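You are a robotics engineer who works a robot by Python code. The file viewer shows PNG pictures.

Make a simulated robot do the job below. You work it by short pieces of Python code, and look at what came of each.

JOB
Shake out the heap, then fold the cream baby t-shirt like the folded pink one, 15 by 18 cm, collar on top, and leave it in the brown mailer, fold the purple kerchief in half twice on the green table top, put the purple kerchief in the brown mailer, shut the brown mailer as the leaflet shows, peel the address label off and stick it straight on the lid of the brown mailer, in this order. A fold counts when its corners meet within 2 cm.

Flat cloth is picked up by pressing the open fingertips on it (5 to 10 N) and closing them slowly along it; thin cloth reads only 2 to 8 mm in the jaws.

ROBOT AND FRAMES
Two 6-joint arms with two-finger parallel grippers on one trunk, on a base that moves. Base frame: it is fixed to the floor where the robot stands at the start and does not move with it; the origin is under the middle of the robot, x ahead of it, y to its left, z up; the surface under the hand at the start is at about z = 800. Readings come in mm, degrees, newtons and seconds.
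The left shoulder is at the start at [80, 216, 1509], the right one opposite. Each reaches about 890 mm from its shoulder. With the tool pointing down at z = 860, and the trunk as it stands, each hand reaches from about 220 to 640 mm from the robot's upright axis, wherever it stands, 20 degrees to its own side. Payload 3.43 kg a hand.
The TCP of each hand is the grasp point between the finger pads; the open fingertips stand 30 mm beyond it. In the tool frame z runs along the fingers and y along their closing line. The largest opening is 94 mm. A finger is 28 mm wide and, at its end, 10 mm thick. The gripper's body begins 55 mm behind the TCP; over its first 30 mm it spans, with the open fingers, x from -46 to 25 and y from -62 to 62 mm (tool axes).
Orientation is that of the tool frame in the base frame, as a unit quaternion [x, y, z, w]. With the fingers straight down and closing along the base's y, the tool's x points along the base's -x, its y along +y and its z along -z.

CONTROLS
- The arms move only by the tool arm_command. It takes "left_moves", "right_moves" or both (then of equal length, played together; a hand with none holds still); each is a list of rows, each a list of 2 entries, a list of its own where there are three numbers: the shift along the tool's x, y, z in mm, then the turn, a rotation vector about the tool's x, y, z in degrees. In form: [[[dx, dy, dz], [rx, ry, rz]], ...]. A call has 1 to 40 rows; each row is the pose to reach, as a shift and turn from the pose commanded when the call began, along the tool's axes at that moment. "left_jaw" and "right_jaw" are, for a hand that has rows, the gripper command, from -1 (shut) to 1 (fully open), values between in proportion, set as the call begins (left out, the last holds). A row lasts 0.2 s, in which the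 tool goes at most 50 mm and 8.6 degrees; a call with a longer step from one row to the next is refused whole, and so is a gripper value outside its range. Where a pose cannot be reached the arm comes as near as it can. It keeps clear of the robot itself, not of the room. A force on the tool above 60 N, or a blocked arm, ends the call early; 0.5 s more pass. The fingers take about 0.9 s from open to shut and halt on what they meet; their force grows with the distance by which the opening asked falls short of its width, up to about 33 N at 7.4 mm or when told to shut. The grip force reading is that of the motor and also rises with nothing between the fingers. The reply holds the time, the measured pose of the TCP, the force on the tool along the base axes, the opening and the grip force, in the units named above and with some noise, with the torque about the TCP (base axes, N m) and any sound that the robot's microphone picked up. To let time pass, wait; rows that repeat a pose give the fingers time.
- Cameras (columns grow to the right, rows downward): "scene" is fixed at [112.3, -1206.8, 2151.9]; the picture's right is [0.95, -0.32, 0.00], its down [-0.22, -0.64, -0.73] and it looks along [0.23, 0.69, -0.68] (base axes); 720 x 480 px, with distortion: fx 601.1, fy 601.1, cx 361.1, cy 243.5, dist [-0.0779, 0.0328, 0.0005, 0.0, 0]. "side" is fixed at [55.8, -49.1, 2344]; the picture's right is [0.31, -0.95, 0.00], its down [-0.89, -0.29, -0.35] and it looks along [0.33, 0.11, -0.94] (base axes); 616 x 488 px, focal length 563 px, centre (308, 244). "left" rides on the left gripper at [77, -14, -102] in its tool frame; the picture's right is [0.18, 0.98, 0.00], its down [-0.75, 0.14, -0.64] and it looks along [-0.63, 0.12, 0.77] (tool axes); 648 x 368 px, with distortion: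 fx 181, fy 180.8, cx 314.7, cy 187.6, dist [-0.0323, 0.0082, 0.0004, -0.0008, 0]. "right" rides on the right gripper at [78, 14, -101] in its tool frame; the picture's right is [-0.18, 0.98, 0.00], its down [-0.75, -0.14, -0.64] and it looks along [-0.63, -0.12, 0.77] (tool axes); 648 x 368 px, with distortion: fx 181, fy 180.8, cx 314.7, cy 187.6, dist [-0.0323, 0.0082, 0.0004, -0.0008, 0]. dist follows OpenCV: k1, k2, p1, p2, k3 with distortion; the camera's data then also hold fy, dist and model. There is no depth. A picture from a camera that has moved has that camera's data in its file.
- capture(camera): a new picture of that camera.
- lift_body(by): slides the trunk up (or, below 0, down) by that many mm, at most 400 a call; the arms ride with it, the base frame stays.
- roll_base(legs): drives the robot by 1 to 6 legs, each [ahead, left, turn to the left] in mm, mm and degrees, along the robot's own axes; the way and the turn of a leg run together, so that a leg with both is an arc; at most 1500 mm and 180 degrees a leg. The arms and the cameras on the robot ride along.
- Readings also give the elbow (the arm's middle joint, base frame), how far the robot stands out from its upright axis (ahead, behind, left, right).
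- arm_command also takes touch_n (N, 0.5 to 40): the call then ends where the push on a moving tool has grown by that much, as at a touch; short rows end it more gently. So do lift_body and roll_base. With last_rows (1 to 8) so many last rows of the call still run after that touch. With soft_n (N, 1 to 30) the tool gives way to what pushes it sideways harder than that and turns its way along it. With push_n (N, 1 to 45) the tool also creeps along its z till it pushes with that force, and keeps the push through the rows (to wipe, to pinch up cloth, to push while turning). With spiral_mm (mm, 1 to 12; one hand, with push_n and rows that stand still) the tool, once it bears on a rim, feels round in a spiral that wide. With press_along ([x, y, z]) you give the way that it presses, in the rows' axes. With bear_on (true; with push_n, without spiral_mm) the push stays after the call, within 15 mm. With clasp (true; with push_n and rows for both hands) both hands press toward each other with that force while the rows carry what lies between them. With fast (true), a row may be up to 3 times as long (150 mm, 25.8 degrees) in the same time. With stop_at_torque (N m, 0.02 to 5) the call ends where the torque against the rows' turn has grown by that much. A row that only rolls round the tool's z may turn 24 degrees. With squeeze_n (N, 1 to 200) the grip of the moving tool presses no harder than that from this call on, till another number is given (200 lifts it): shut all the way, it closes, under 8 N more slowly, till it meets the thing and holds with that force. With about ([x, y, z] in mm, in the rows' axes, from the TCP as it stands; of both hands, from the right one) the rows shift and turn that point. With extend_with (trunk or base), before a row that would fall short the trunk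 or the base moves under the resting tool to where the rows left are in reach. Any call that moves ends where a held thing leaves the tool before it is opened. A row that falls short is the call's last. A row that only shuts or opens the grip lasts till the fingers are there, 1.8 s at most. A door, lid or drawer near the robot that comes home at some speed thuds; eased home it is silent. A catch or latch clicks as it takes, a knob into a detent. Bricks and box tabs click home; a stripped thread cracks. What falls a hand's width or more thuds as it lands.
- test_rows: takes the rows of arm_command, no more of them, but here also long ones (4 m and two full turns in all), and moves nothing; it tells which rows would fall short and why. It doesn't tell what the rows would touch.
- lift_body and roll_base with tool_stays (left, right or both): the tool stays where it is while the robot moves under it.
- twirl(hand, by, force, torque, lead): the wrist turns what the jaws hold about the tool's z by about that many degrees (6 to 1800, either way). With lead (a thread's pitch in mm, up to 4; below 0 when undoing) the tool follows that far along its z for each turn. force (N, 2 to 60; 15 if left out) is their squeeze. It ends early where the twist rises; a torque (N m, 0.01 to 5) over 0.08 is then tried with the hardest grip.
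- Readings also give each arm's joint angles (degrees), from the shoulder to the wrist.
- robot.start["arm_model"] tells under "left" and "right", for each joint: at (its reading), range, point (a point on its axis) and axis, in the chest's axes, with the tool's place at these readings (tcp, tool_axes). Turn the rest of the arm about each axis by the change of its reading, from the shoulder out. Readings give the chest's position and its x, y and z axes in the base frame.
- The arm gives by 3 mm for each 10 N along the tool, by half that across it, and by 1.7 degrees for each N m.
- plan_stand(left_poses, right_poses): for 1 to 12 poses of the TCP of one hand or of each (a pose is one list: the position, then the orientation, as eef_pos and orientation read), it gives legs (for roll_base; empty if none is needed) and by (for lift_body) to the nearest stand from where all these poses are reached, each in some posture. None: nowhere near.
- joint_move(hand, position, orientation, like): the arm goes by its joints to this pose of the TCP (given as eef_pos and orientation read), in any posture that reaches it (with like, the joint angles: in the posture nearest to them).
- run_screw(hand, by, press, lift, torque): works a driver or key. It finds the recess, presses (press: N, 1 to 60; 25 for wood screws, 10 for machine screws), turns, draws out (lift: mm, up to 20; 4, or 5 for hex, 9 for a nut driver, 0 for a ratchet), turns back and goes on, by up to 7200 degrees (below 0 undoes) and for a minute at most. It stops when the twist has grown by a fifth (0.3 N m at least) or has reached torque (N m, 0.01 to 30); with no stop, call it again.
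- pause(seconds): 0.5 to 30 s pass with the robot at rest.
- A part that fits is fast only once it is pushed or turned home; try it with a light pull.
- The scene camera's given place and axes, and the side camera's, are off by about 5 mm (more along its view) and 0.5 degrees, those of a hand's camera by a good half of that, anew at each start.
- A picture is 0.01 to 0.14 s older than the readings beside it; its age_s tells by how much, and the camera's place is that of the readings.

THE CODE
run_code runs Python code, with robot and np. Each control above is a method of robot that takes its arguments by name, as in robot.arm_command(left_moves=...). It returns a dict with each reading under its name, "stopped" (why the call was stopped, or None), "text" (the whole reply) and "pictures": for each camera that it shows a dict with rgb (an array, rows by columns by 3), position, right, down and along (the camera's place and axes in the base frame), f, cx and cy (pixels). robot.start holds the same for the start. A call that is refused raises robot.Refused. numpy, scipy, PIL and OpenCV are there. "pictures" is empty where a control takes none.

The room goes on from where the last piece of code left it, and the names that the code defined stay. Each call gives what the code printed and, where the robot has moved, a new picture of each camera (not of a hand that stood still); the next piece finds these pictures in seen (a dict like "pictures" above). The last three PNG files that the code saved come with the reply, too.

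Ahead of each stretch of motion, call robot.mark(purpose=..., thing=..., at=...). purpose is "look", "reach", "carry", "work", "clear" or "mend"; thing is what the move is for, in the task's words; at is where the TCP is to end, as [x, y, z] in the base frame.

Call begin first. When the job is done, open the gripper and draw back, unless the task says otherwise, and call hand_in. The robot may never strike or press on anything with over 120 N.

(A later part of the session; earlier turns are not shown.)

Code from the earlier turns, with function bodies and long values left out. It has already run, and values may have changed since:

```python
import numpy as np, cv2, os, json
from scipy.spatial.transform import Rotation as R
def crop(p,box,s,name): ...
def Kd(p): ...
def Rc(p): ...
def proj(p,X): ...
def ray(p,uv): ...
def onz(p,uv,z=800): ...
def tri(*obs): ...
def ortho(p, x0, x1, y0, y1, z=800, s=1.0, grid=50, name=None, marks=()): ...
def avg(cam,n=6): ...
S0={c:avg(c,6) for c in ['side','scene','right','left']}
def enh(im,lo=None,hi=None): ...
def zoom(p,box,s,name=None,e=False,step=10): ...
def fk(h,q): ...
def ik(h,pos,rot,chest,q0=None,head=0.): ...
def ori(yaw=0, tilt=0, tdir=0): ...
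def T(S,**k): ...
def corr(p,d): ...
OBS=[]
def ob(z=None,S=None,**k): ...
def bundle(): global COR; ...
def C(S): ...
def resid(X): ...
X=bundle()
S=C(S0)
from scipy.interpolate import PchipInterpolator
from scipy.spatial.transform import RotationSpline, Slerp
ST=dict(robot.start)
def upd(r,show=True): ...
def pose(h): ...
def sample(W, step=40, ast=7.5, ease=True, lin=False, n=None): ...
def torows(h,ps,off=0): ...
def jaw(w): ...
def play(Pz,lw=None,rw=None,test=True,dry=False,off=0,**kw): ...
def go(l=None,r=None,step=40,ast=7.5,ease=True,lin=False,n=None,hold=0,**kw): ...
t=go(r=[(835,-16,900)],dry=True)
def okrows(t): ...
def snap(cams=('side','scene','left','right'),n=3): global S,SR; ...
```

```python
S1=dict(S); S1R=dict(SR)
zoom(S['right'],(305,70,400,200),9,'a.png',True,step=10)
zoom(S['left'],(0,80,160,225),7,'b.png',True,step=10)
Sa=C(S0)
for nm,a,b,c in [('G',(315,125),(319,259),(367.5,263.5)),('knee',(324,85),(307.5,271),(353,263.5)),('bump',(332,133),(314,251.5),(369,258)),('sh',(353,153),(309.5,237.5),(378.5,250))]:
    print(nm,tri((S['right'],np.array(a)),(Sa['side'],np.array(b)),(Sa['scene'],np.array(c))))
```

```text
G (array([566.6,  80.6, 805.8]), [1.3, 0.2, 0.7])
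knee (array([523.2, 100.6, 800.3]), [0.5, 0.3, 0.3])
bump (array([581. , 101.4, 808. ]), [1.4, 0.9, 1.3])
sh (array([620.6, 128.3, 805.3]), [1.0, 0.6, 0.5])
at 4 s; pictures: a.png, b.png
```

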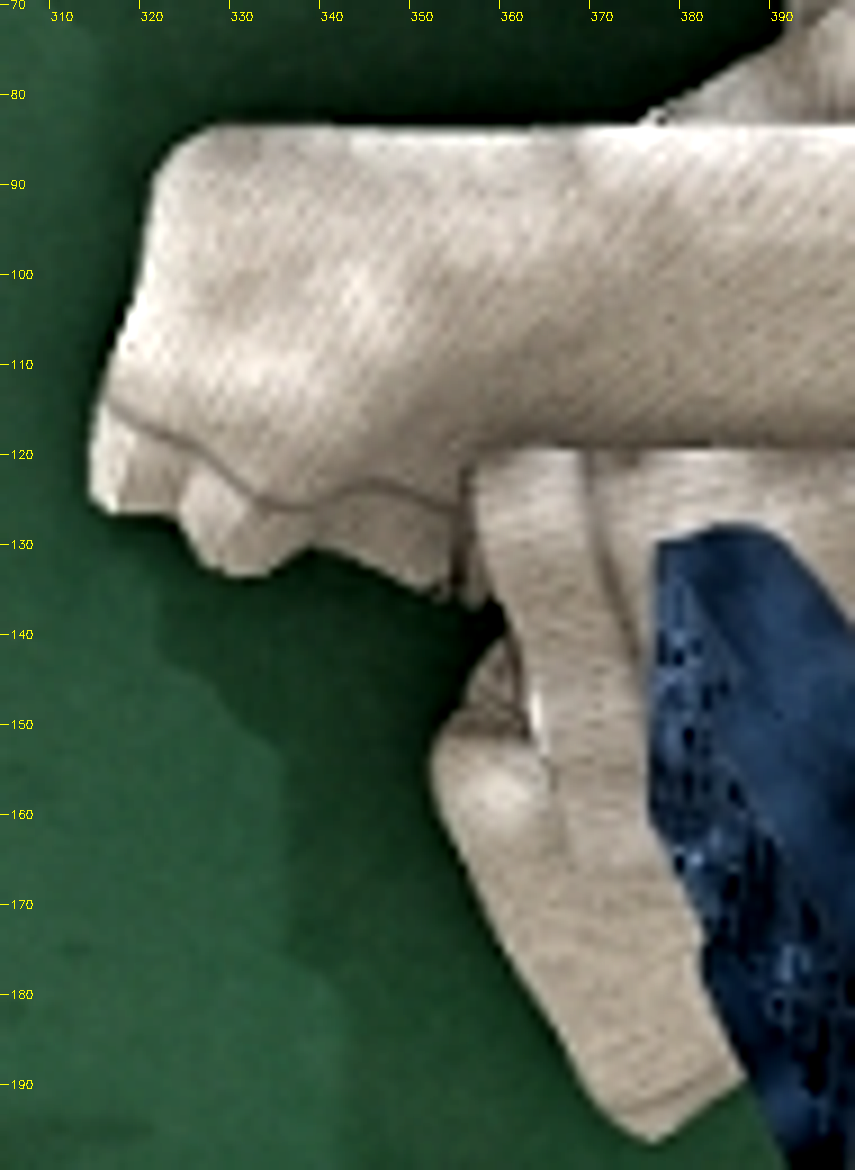

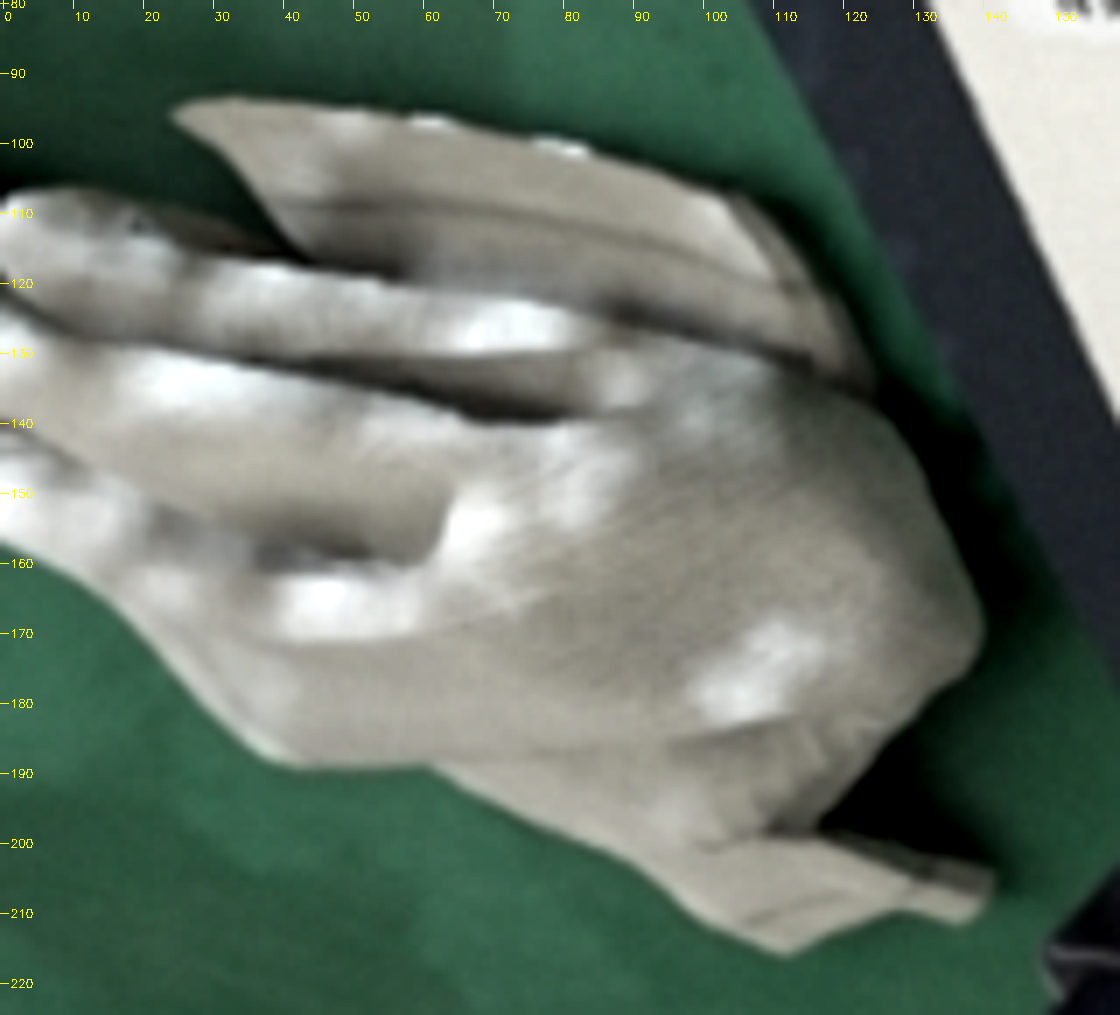

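```python
Z3=[[0,0,0],[0,0,0]]
def still(hs,n,**kw):
    a={h+'_moves':[Z3]*n for h in hs}
    for k in('lw','rw'):
        if k in kw: a[{'lw':'left_jaw','rw':'right_jaw'}[k]]=jaw(kw.pop(k))
    return upd(robot.arm_command(**a,**kw))
robot.mark(purpose='reach',thing='cream baby t-shirt',at=[560,96,830])
go(r=[((560,94,885),ori(55)),((560,96,842),ori(67))],rw=46,ast=8)
still(['right'],4,push_n=7)
snap(('right',),2); zoom(S['right'],(200,40,480,230),4,'a.png',True,step=20)
```

```text
t=6.4 stop=None
 l [477.7 498.2 924. ] F[ 0.1  0.5 -2.1] w=94.1 g=0.0 q=[  26.   13.    0.  102.    0. -114.  -26.]
 r [560.4  96.2 841.7] F[-0.8 -0.7 -0.1] w=45.8 g=0.0 q=[-25.  25.   0.  68.  -0. -93. -42.]
t=7.7 stop=None
 l [477.3 498.2 924.2] F[-0.2  1.  -1.2] w=94.1 g=0.0 q=[  26.   13.    0.  102.    0. -114.  -26.]
 r [559.8  96.4 833.9] F[-0.2 -0.6  6.4] w=45.8 g=0.0 q=[-25.  25.   0.  66.   0. -92. -42.]
at 8 s; pictures: scene, right, side, a.png
```

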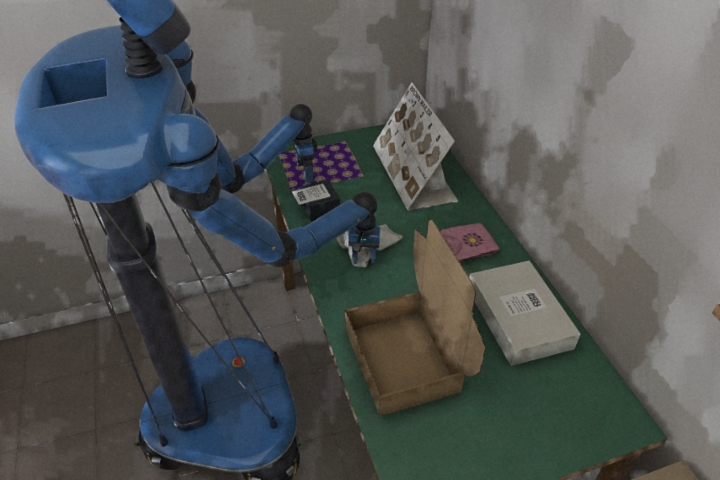

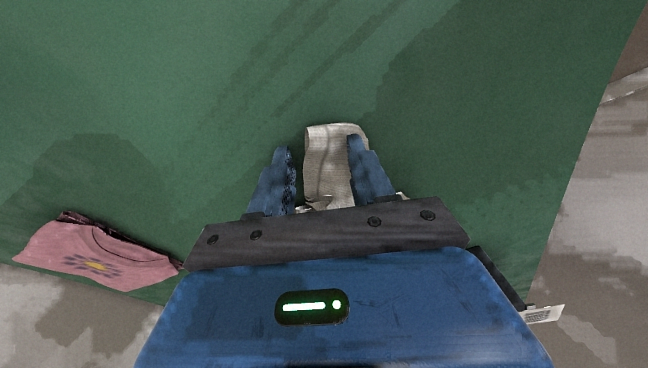

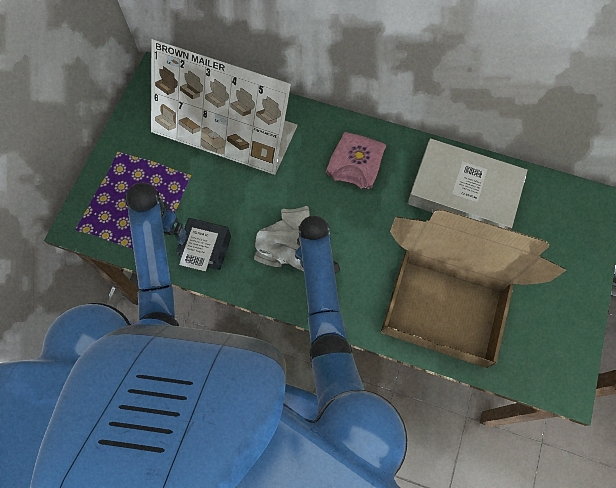

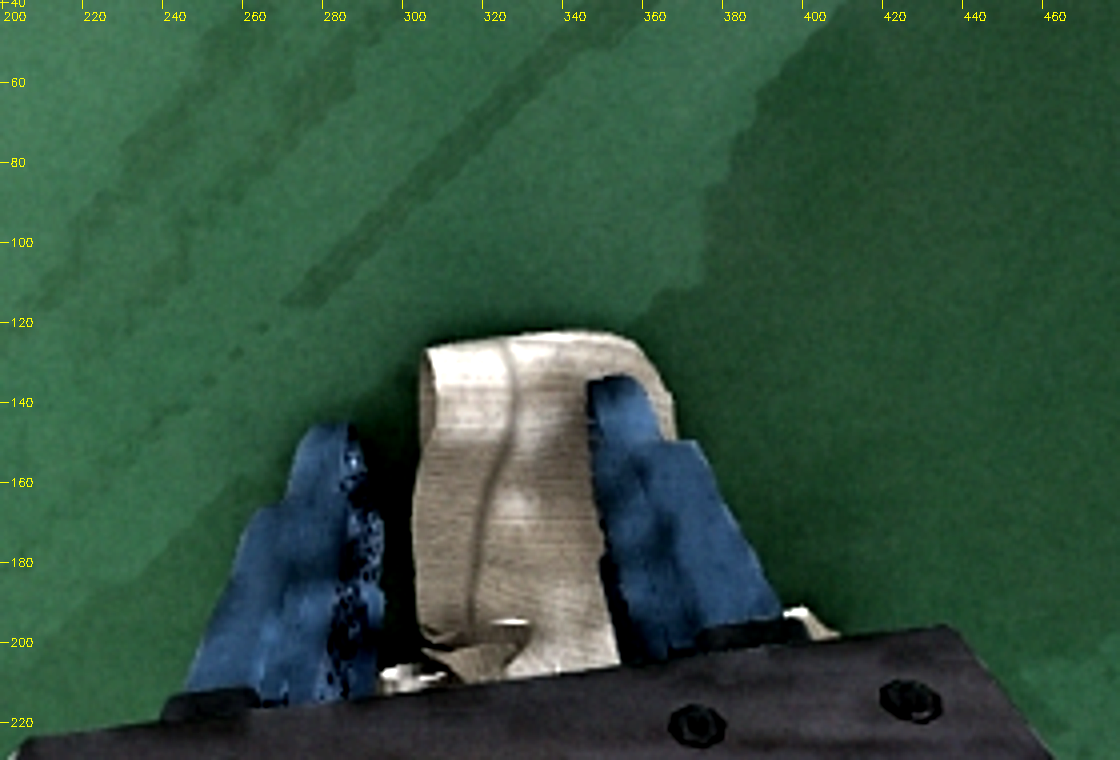

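```python
robot.mark(purpose='work',thing='cream baby t-shirt',at=[560,96,833])
still(['right'],5,push_n=7,rw=0)
robot.mark(purpose='work',thing='cream baby t-shirt',at=[540,0,1000])
go(r=[((558,90,880),ori(70)),((540,10,990),ori(90,15))],step=32)
snap(); zoom(S['side'],(220,170,400,320),6,'a.png',True); zoom(S['scene'],(300,160,430,290),8,'b.png',True)
```

```text
t=13.6 stop=None
 l [477.3 498.3 924.1] F[-0.1  1.1 -0.5] w=94.1 g=0.1 q=[  26.   13.    0.  102.    0. -114.  -26.]
 r [559.5  96.3 833.8] F[-2.   0.9  6.7] w=4.9 g=7.9 q=[-25.  25.   0.  66.   0. -92. -42.]
t=15.5 stop=None
 l [477.9 498.2 923.9] F[-2.7  0.3  0.8] w=94.1 g=0.1 q=[  26.   13.    0.  102.    0. -114.  -26.]
 r [539.3  10.5 987.1] F[-1.8  0.5 -1.2] w=4.5 g=8.1 q=[ -18.   14.    0.  111.   -5. -110.  -74.]
at 16 s; pictures: scene, right, side, a.png, b.png
```

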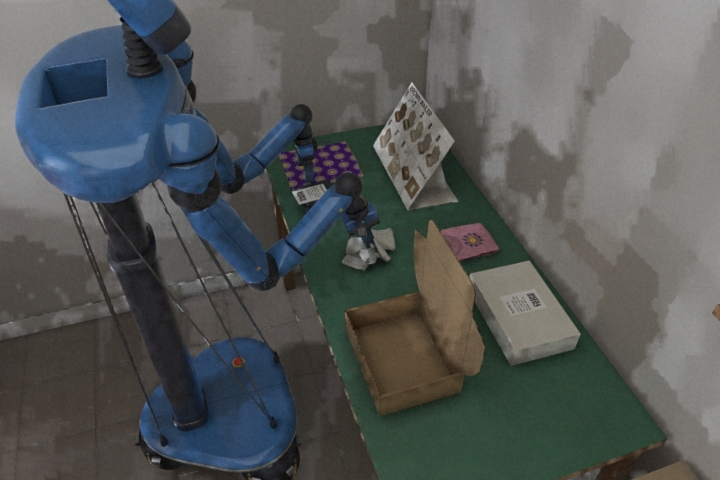

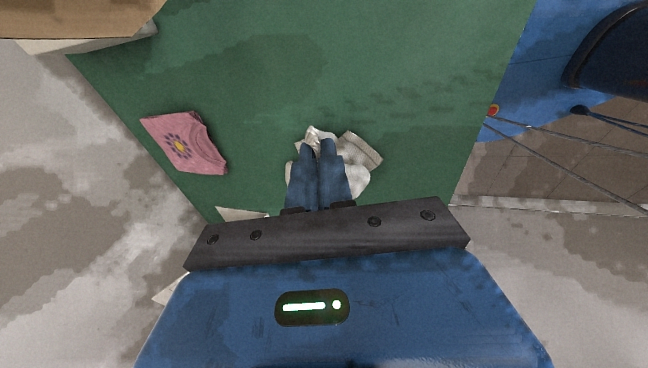

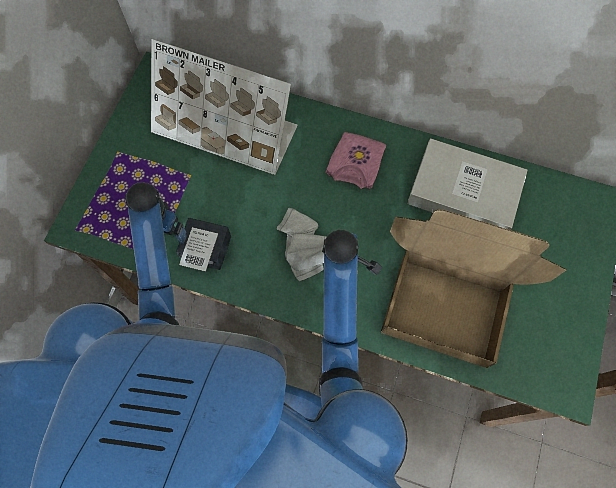

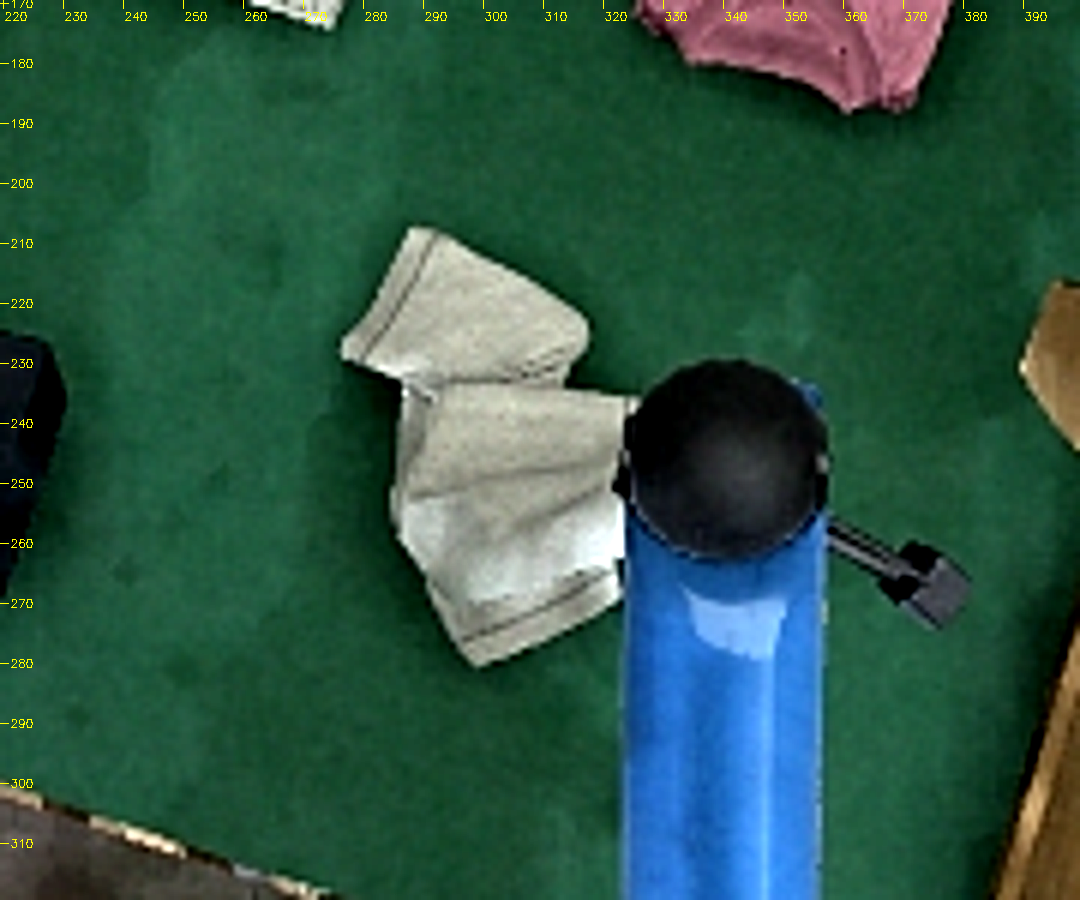

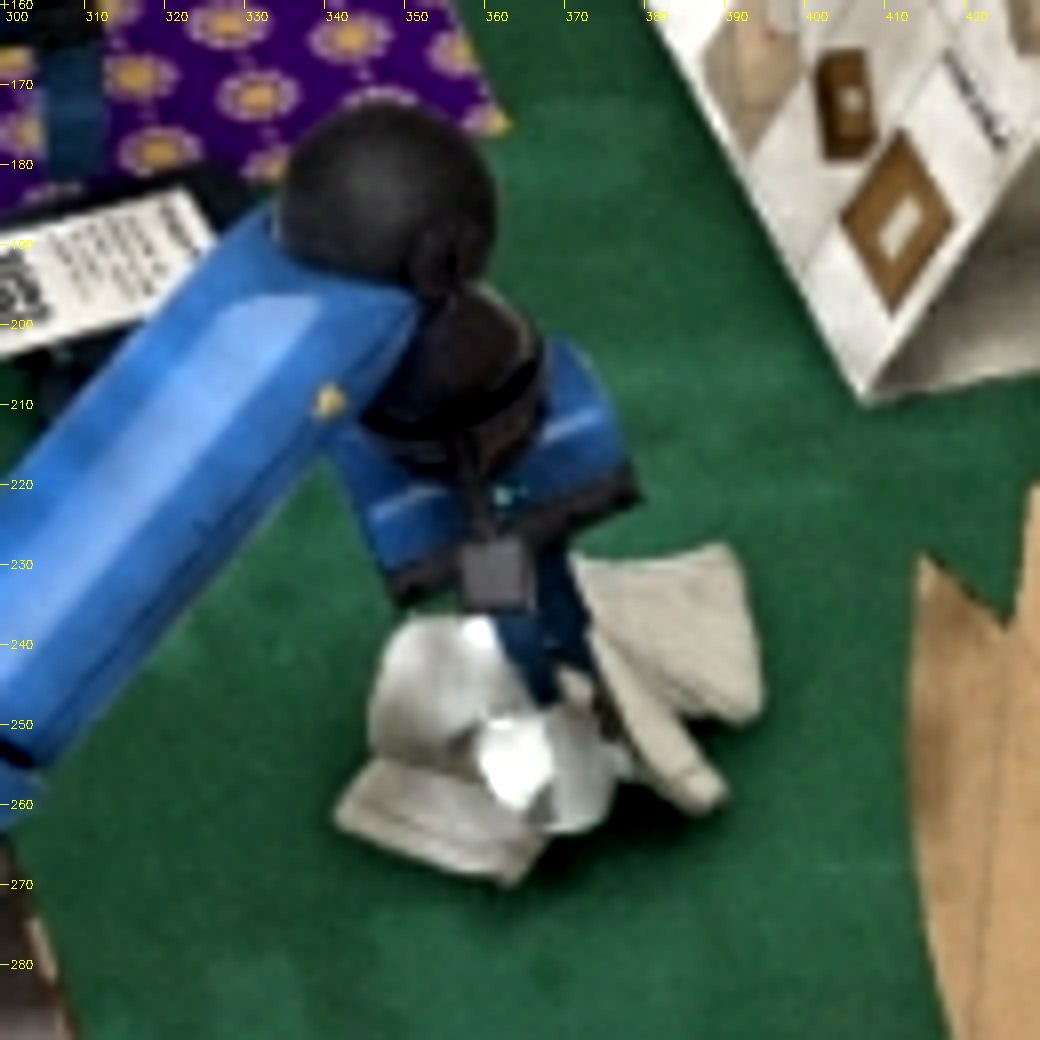

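```python
zoom(S['right'],(270,110,400,215),9,'a.png',True); zoom(S['left'],(0,40,160,240),5,'b.png',True)
ortho(S['side'],420,780,-50,300,z=805,s=3,name='c.png')
```

```text
at 16 s; pictures: a.png, b.png, c.png
```

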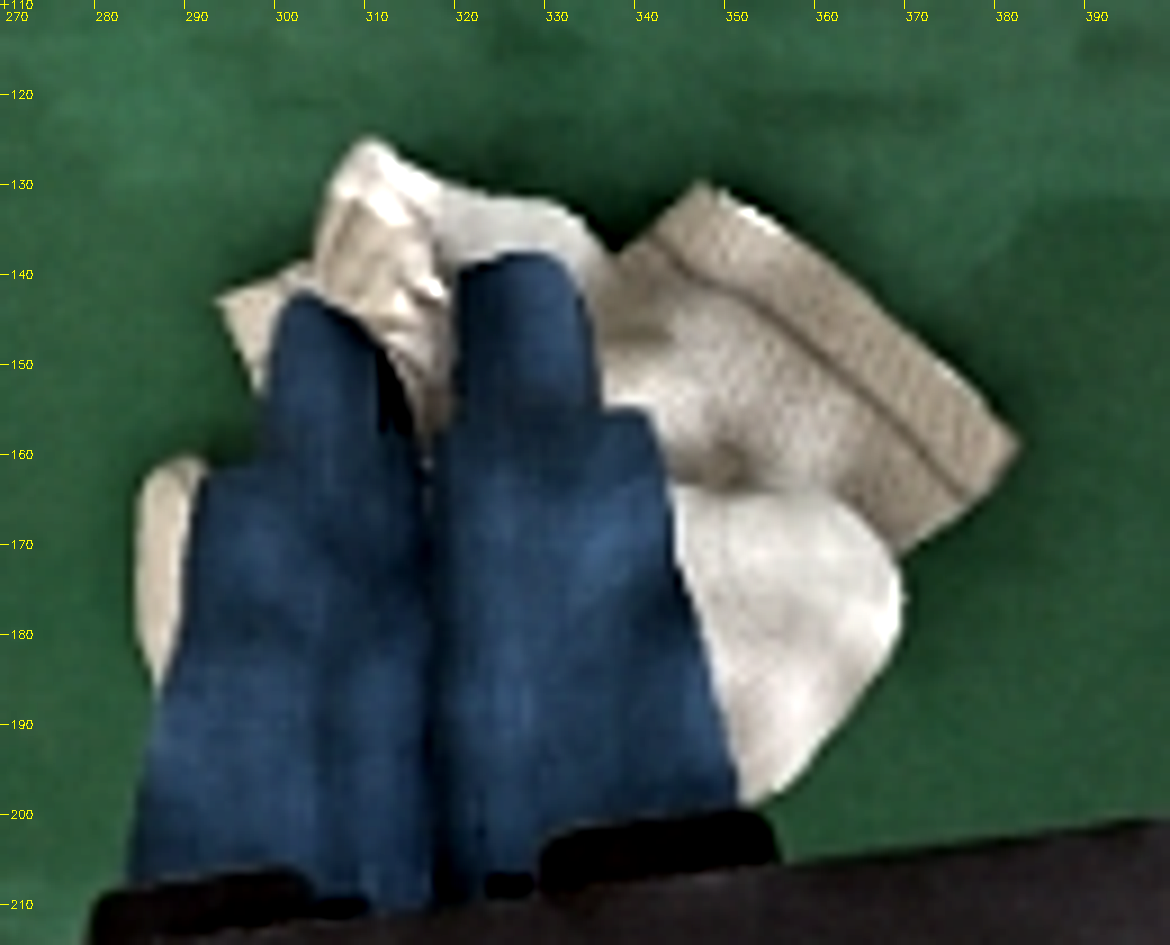

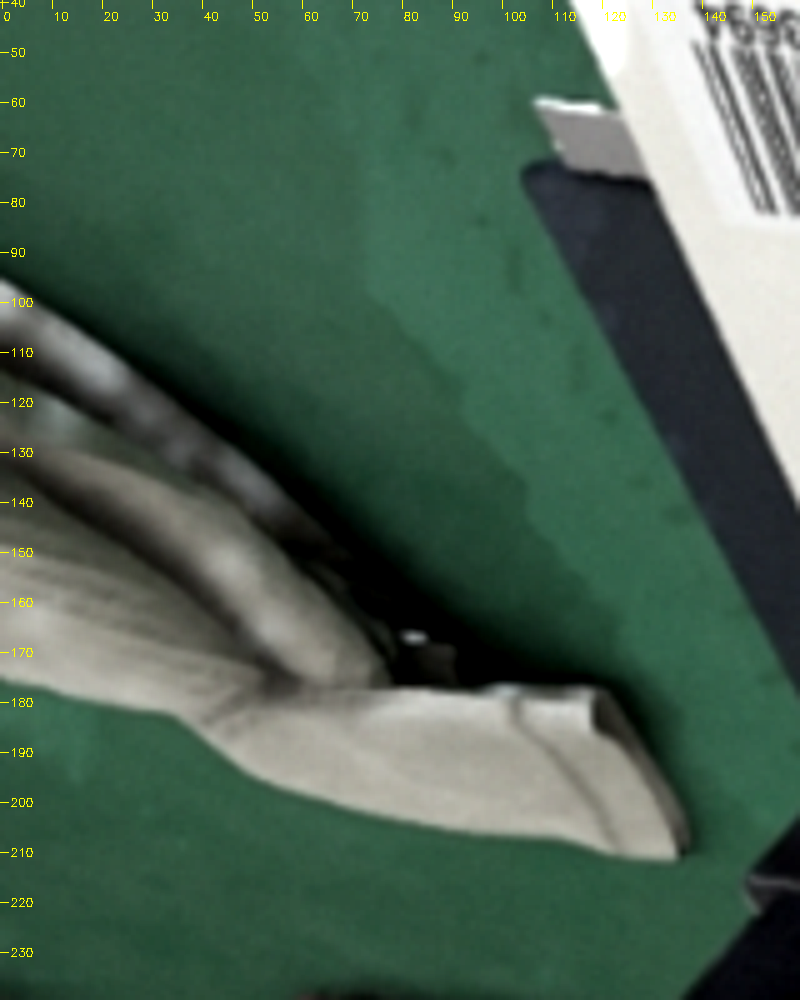

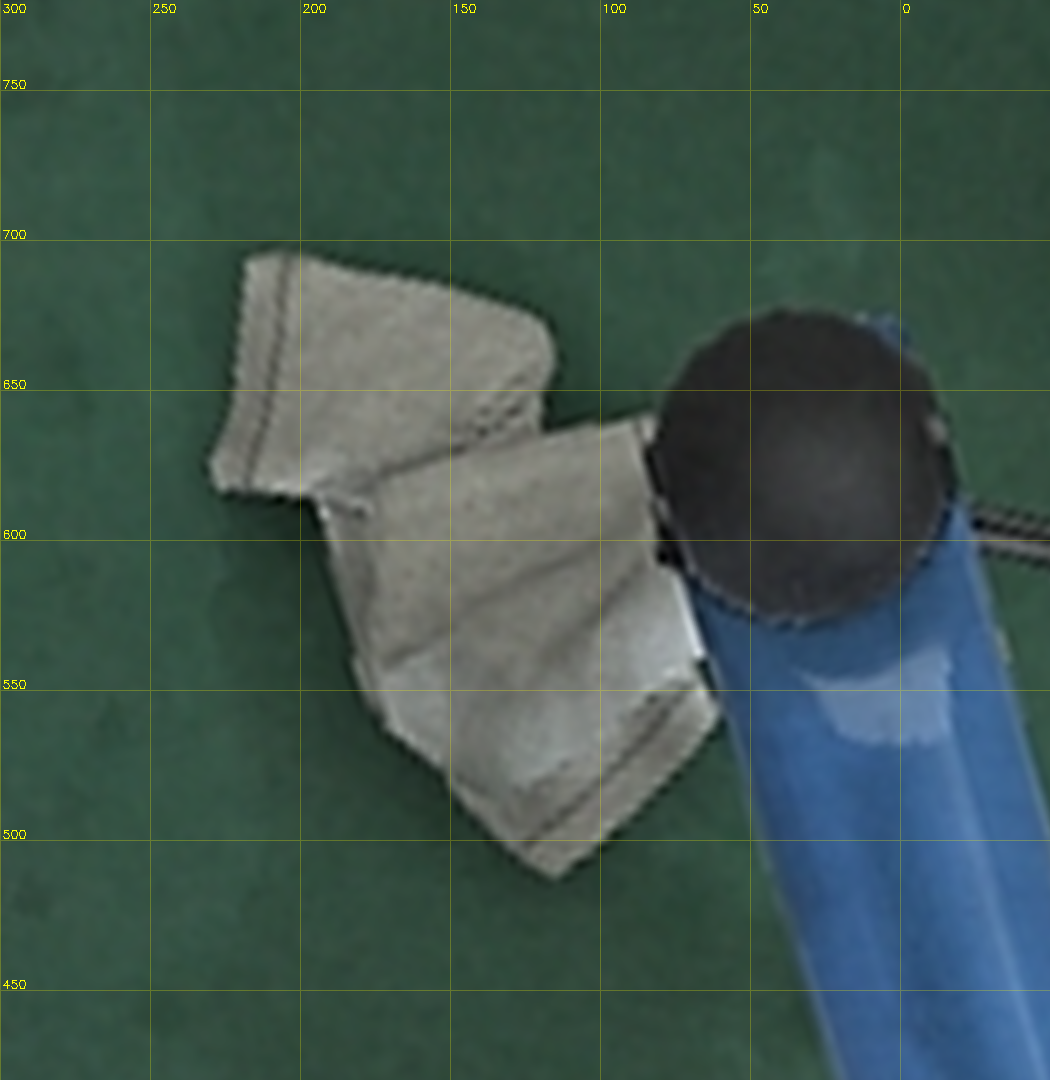

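```python
def chest(): return np.array(ST['chest position'],float)
def chk(h,p,o,ch=None):
    q,e,pts=ik(h,p,o,chest() if ch is None else ch,ST[h+'_joint angles']); print(h,p,q.round(),'err',round(e,1),'elbow',pts[3].round(),'wrist',pts[5].round())
o=ori(90,70,50)
chk('right',(590,100,1330),o); chk('right',(570,70,1150),ori(90,45,40))
robot.mark(purpose='work',thing='cream baby t-shirt',at=[590,100,1330])
go(r=[((570,70,1150),ori(90,45,40)),((590,100,1330),o)],rw=0,step=40)
# shake: short quick strokes
p=np.array([590,100,1330.])
seq=[(0,0,-45),(0,0,25),(0,0,-45),(0,0,25),(0,0,-45),(0,0,0),(0,0,0)]
play({'right':[(p+d,o) for d in seq]},fast=True)
snap(); zoom(S['side'],(220,140,400,320),6,'a.png',True); zoom(S['scene'],(320,100,450,290),6,'b.png',True)
```

```text
right (590, 100, 1330) [-11.  36.   0. 127.  37. -96. -51.] err 0.0 elbow [ 339.  -72. 1108.] wrist [ 466.  -48. 1400.]
right (570, 70, 1150) [ -15.   21.    0.  125.   18. -103.  -64.] err 0.0 elbow [ 257.  -76. 1053.] wrist [ 459.  -23. 1295.]
t=18.8 stop=None
 l [477.8 498.3 923.8] F[-2.6  0.5  0.9] w=94.1 g=0.0 q=[  26.   13.    0.  102.    0. -114.  -26.]
 r [ 591.8  101.2 1329.9] F[-1.4  3.  -2. ] w=4.5 g=7.4 q=[-11.  36.   0. 126.  36. -96. -51.]
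t=21.4 stop=None
 l [478.1 498.6 923.4] F[-0.6 -1.4  0.8] w=94.1 g=0.0 q=[  26.   13.    0.  102.    0. -114.  -26.]
 r [ 590.5  100.8 1329.3] F[-1.7  2.1 -1.7] w=4.5 g=7.2 q=[-10.  36.   0. 127.  37. -97. -51.]
at 25 s; pictures: scene, right, side, a.png, b.png
```

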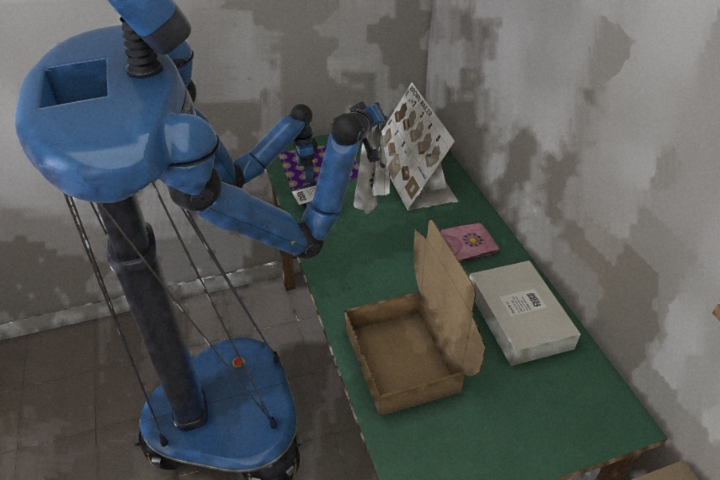

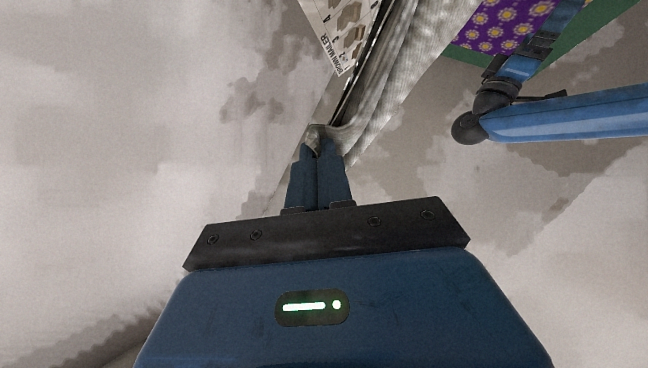

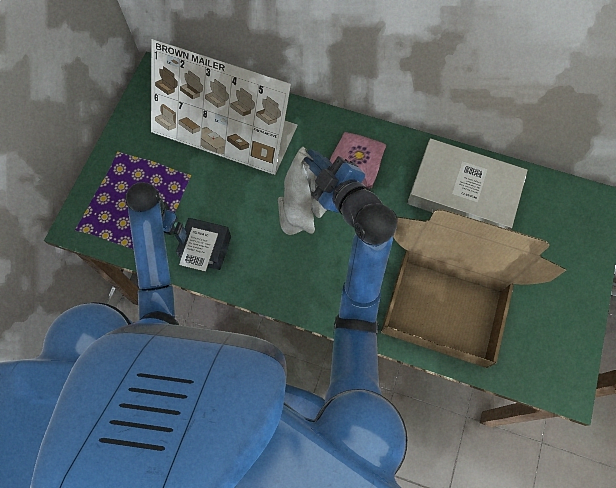

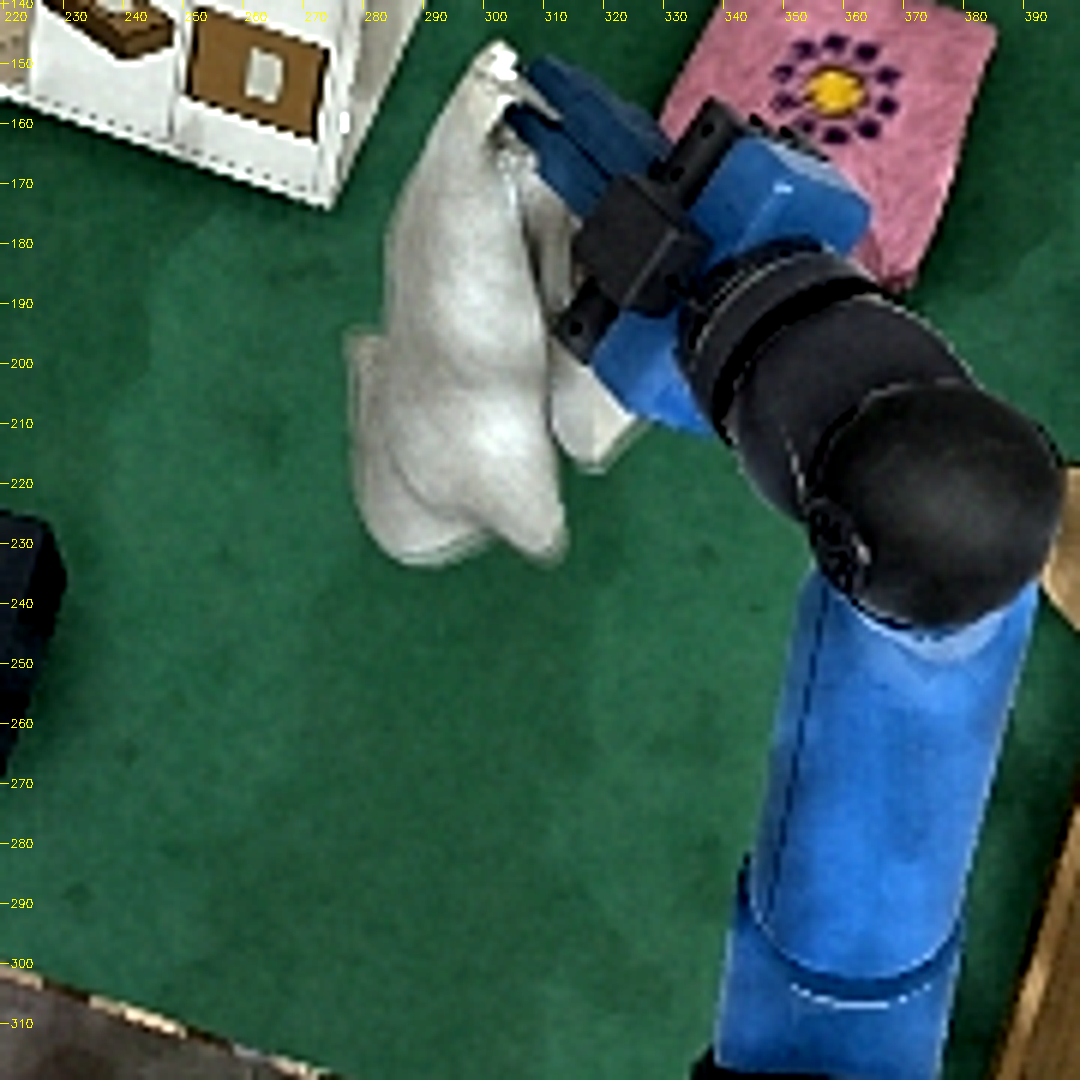

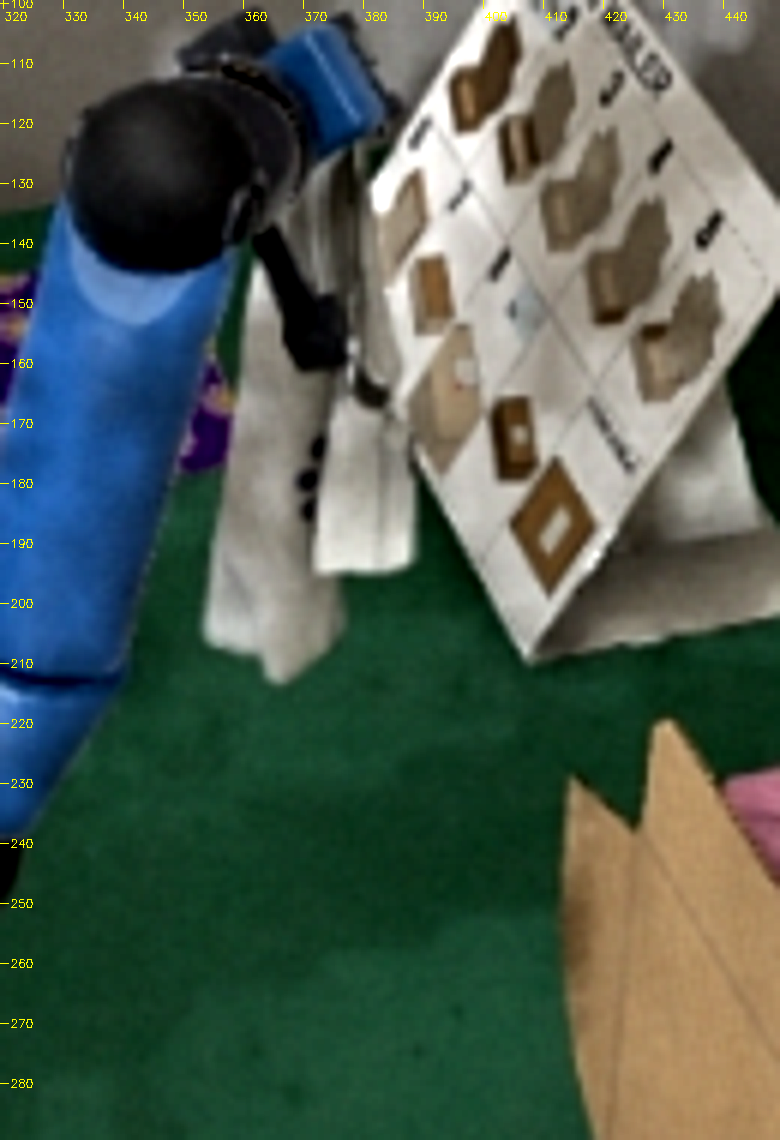

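```python
snap(n=4); zoom(S['side'],(260,135,350,245),10,'a.png',True); zoom(S['scene'],(340,100,410,225),9,'b.png',True)
zoom(S['right'],(280,0,500,190),5,'c.png',True)
```

```text
at 25 s; pictures: a.png, b.png, c.png
```

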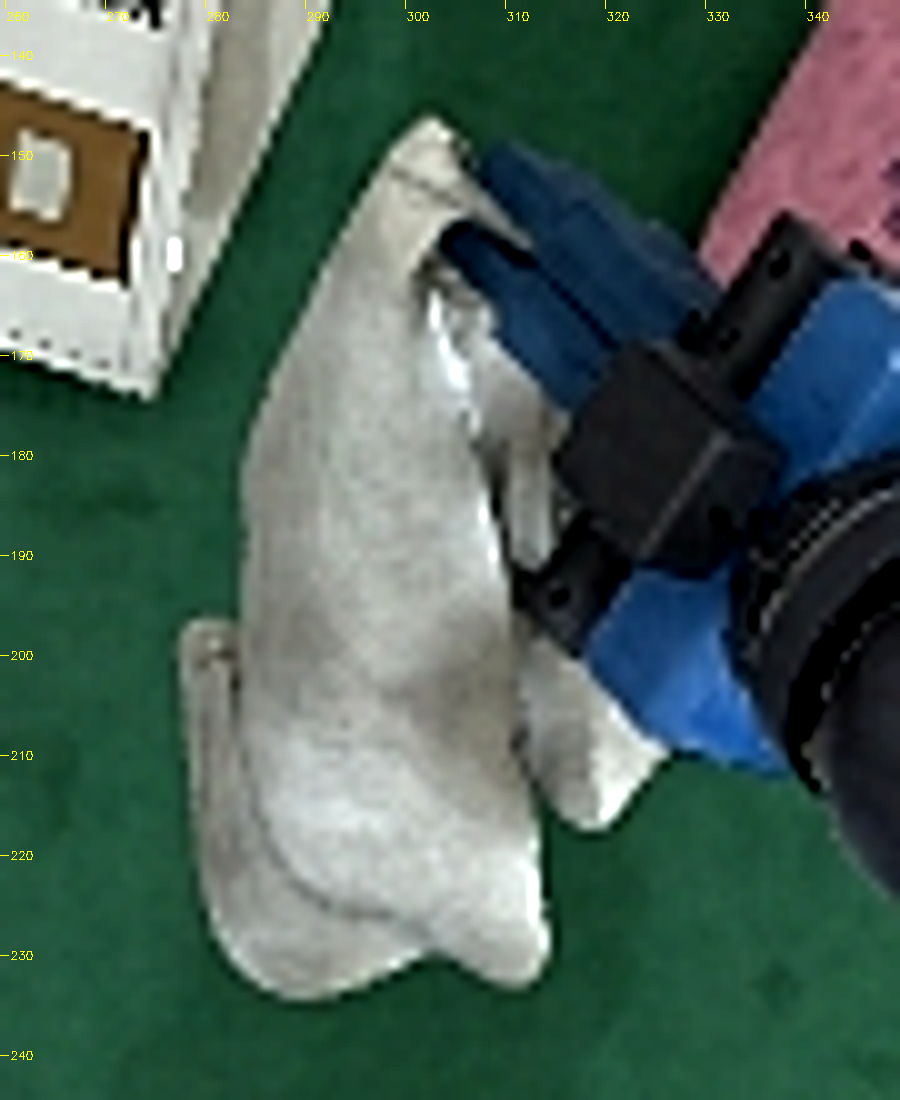

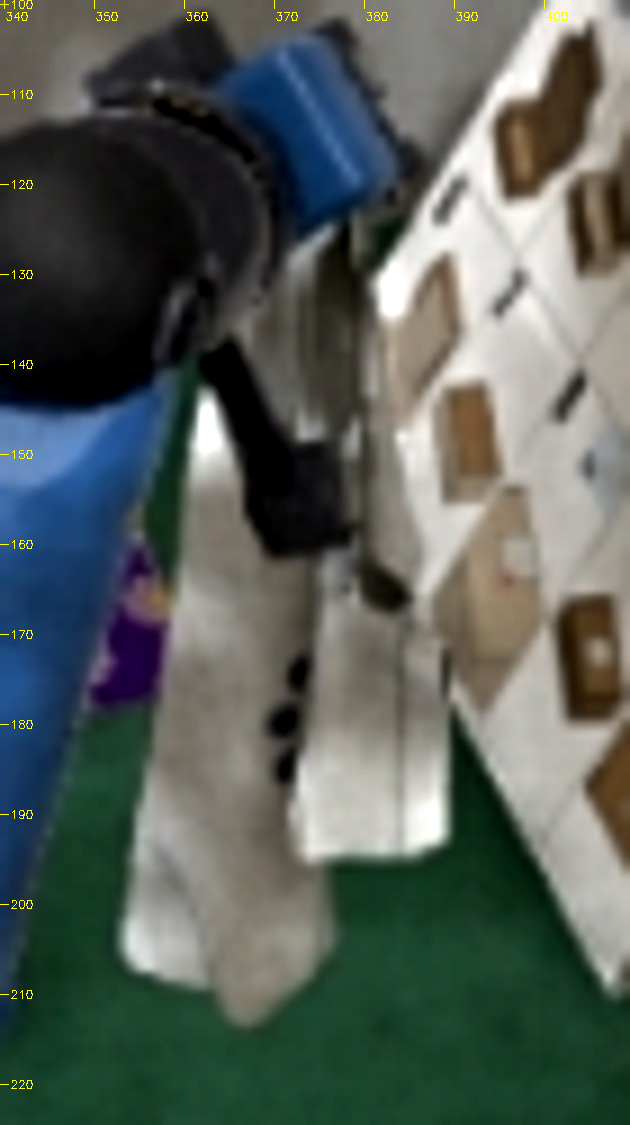

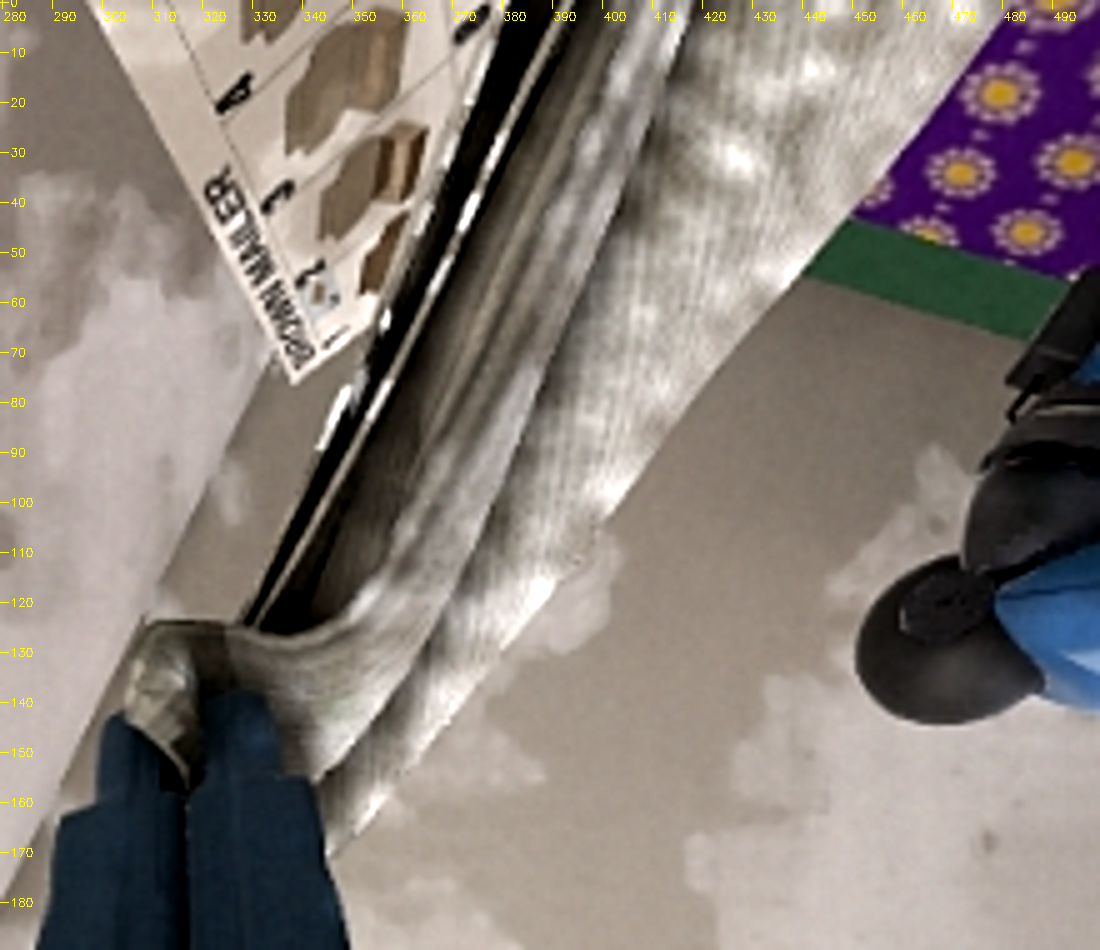

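```python
for a,b in [((311,233),(366.5,213.5)),((288,234),(354,206)),((326,209),(389,194)),((318,217),(373,195)),((278,197),(376,204)),((313,190),(382,166)),((302,146),(378,110))]:
    print(a,b,T(S,side=a,scene=b))
def look_target(h,p,o,X):
    cp={'left':[77,-14,-102],'right':[78,14,-101]}[h]
    M={'left':[[0.18,0.98,0],[-.75,.14,-.64],[-.63,.12,.77]],'right':[[-0.18,0.98,0],[-.75,-.14,-.64],[-.63,-.12,.77]]}[h]
    q=dict(S0[h]); q['position']=np.array(p)+o.apply(cp); q['right'],q['down'],q['along']=o.apply(M)
    return proj(q,X).round()
Xs=[(600,110,1300),(600,110,1100),(600,110,950)]
for p,o in [((560,330,1060),ori(0,60,-60)),((560,330,1060),ori(-90,70,-70)),((540,300,1080),ori(-60,70,-60)),((540,300,1080),ori(30,80,-60))]:
    chk('left',p,o); print(o.as_matrix().round(2).T.tolist(),look_target('left',p,o,Xs).tolist())
```

```text
(311, 233) (366.5, 213.5) (array([568.4, 106. , 990.3]), [0.6, 0.5])
(288, 234) (354, 206) (array([548.9, 162.8, 981.7]), [0.0, 0.0])
(326, 209) (389, 194) (array([ 621.8,   81.9, 1063.8]), [3.8, 3.3])
(318, 217) (373, 195) (array([ 584.7,   94. , 1066. ]), [0.3, 0.3])
(278, 197) (376, 204) (array([658.3, 235. , 912.5]), [4.0, 3.4])
(313, 190) (382, 166) (array([ 617.5,  117.5, 1144. ]), [1.4, 1.2])
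(302, 146) (378, 110) (array([ 619.6,  146.3, 1314.5]), [1.8, 1.3])
left (560, 330, 1060) [  24.   13.    0.  108.   61. -100.   -1.] err 0.0 elbow [ 205.  363. 1033.] wrist [ 471.  484. 1162.]
[[-0.88, -0.22, -0.43], [0.22, 0.63, -0.75], [0.43, -0.75, -0.5]] [[28.0, 170.0], [197.0, 92.0], [291.0, 48.0]]
left (560, 330, 1060) [  26.   16.    0.   97.   74. -103.  -90.] err 0.0 elbow [ 220.  374. 1040.] wrist [ 494.  511. 1130.]
[[0.21, 0.42, -0.88], [0.92, 0.21, 0.32], [0.32, -0.88, -0.34]] [[320.0, 251.0], [305.0, 168.0], [290.0, 82.0]]
left (540, 300, 1080) [ 24.   7.   0. 113.  70. -95. -60.] err 0.0 elbow [ 175.  348. 1024.] wrist [ 444.  467. 1150.]
[[-0.17, 0.3, -0.94], [0.87, 0.5, -0.0], [0.47, -0.81, -0.34]] [[270.0, 247.0], [281.0, 153.0], [292.0, 53.0]]
left (540, 300, 1080) [ 25.   5.   0. 109.  79. -90.  24.] err 0.0 elbow [ 163.  345. 1021.] wrist [ 439.  475. 1116.]
[[-0.87, -0.5, -0.0], [-0.09, 0.15, -0.98], [0.49, -0.85, -0.17]] [[93.0, 29.0], [281.0, 64.0], [379.0, 83.0]]
at 25 s; pictures: none, as the robot has not moved
```

```python
robot.mark(purpose='reach',thing='cream baby t-shirt',at=[530,270,1040])
go(l=[((490,440,1010),ori(-25,30,-60)),((530,270,1040),ori(-60,70,-60))],lw=60,ast=8.3)
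snap(n=3); zoom(S['left'],(180,0,440,220),4.5,'a.png',True,step=20)
```

```text
NOT RUN: left hand would fall short: row 2, 3, 4, 5, 6, 7 (row 2: joint 5 at its end (1 is at the shoulder); short by 23.0 mm and 7.0 degrees; another posture of the arm reaches the last pose; with extend_with the robot looks for a place from which the rows are in reach)
Traceback (most recent call last):
  File "code19", line 3, in <module>
    go(l=[((490,440,1010),ori(-25,30,-60)),((530,270,1040),ori(-60,70,-60))],lw=60,ast=8.3)
    ~~^^^^^^^^^^^^^^^^^^^^^^^^^^^^^^^^^^^^^^^^^^^^^^^^^^^^^^^^^^^^^^^^^^^^^^^^^^^^^^^^^^^^^
  File "code10", line 56, in go
    return play(Pz,**kw)
  File "code10", line 43, in play
    if not okrows(t): print('NOT RUN:',t['text']); raise RuntimeError('rows fall short')
                                                   ^^^^^^^^^^^^^^^^^^^^^^^^^^^^^^^^^^^^^
RuntimeError: rows fall short
at 25 s; pictures: scene, side
```

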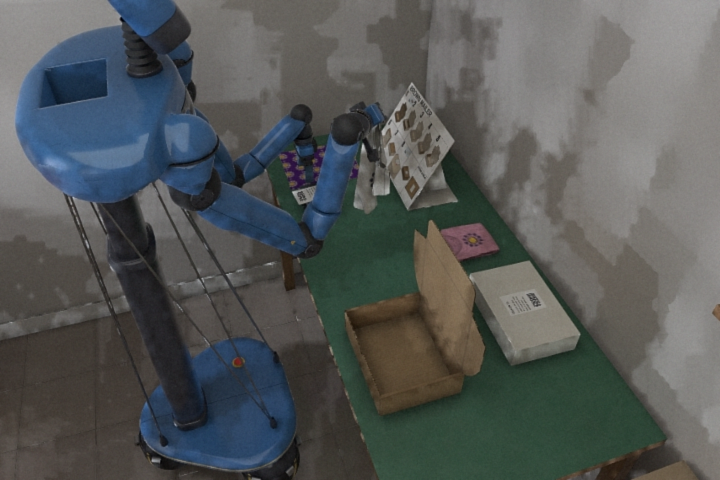

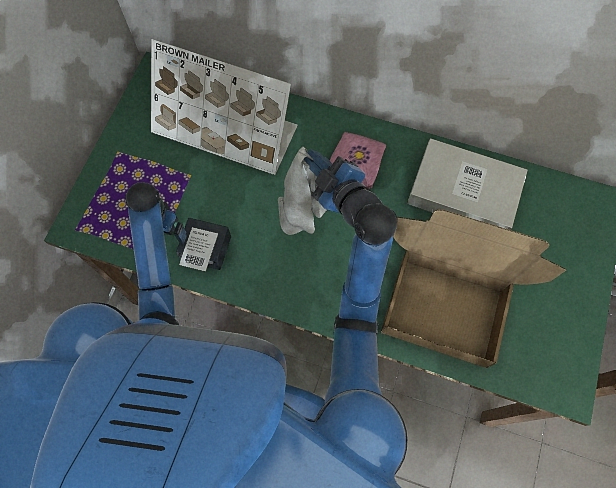

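```python
go(l=[((520,470,960),ori(-12,24,-15)),((535,390,1010),ori(-35,48,-42)),((530,270,1040),ori(-60,70,-60))],lw=60,ast=8.3)
snap(n=3); zoom(S['left'],(180,0,440,220),4.5,'a.png',True,step=20)
```

```text
t=27.8 stop=None
 l [ 529.4  268.9 1040.5] F[-3.8 -1.1 -0.2] w=59.8 g=0.1 q=[ 20.   2.   0. 112.  68. -89. -65.]
 r [ 590.1  100.1 1329.1] F[-2.   1.9 -1.6] w=4.5 g=7.2 q=[-10.  36.   0. 127.  37. -96. -51.]
at 28 s; pictures: scene, left, side, a.png
```

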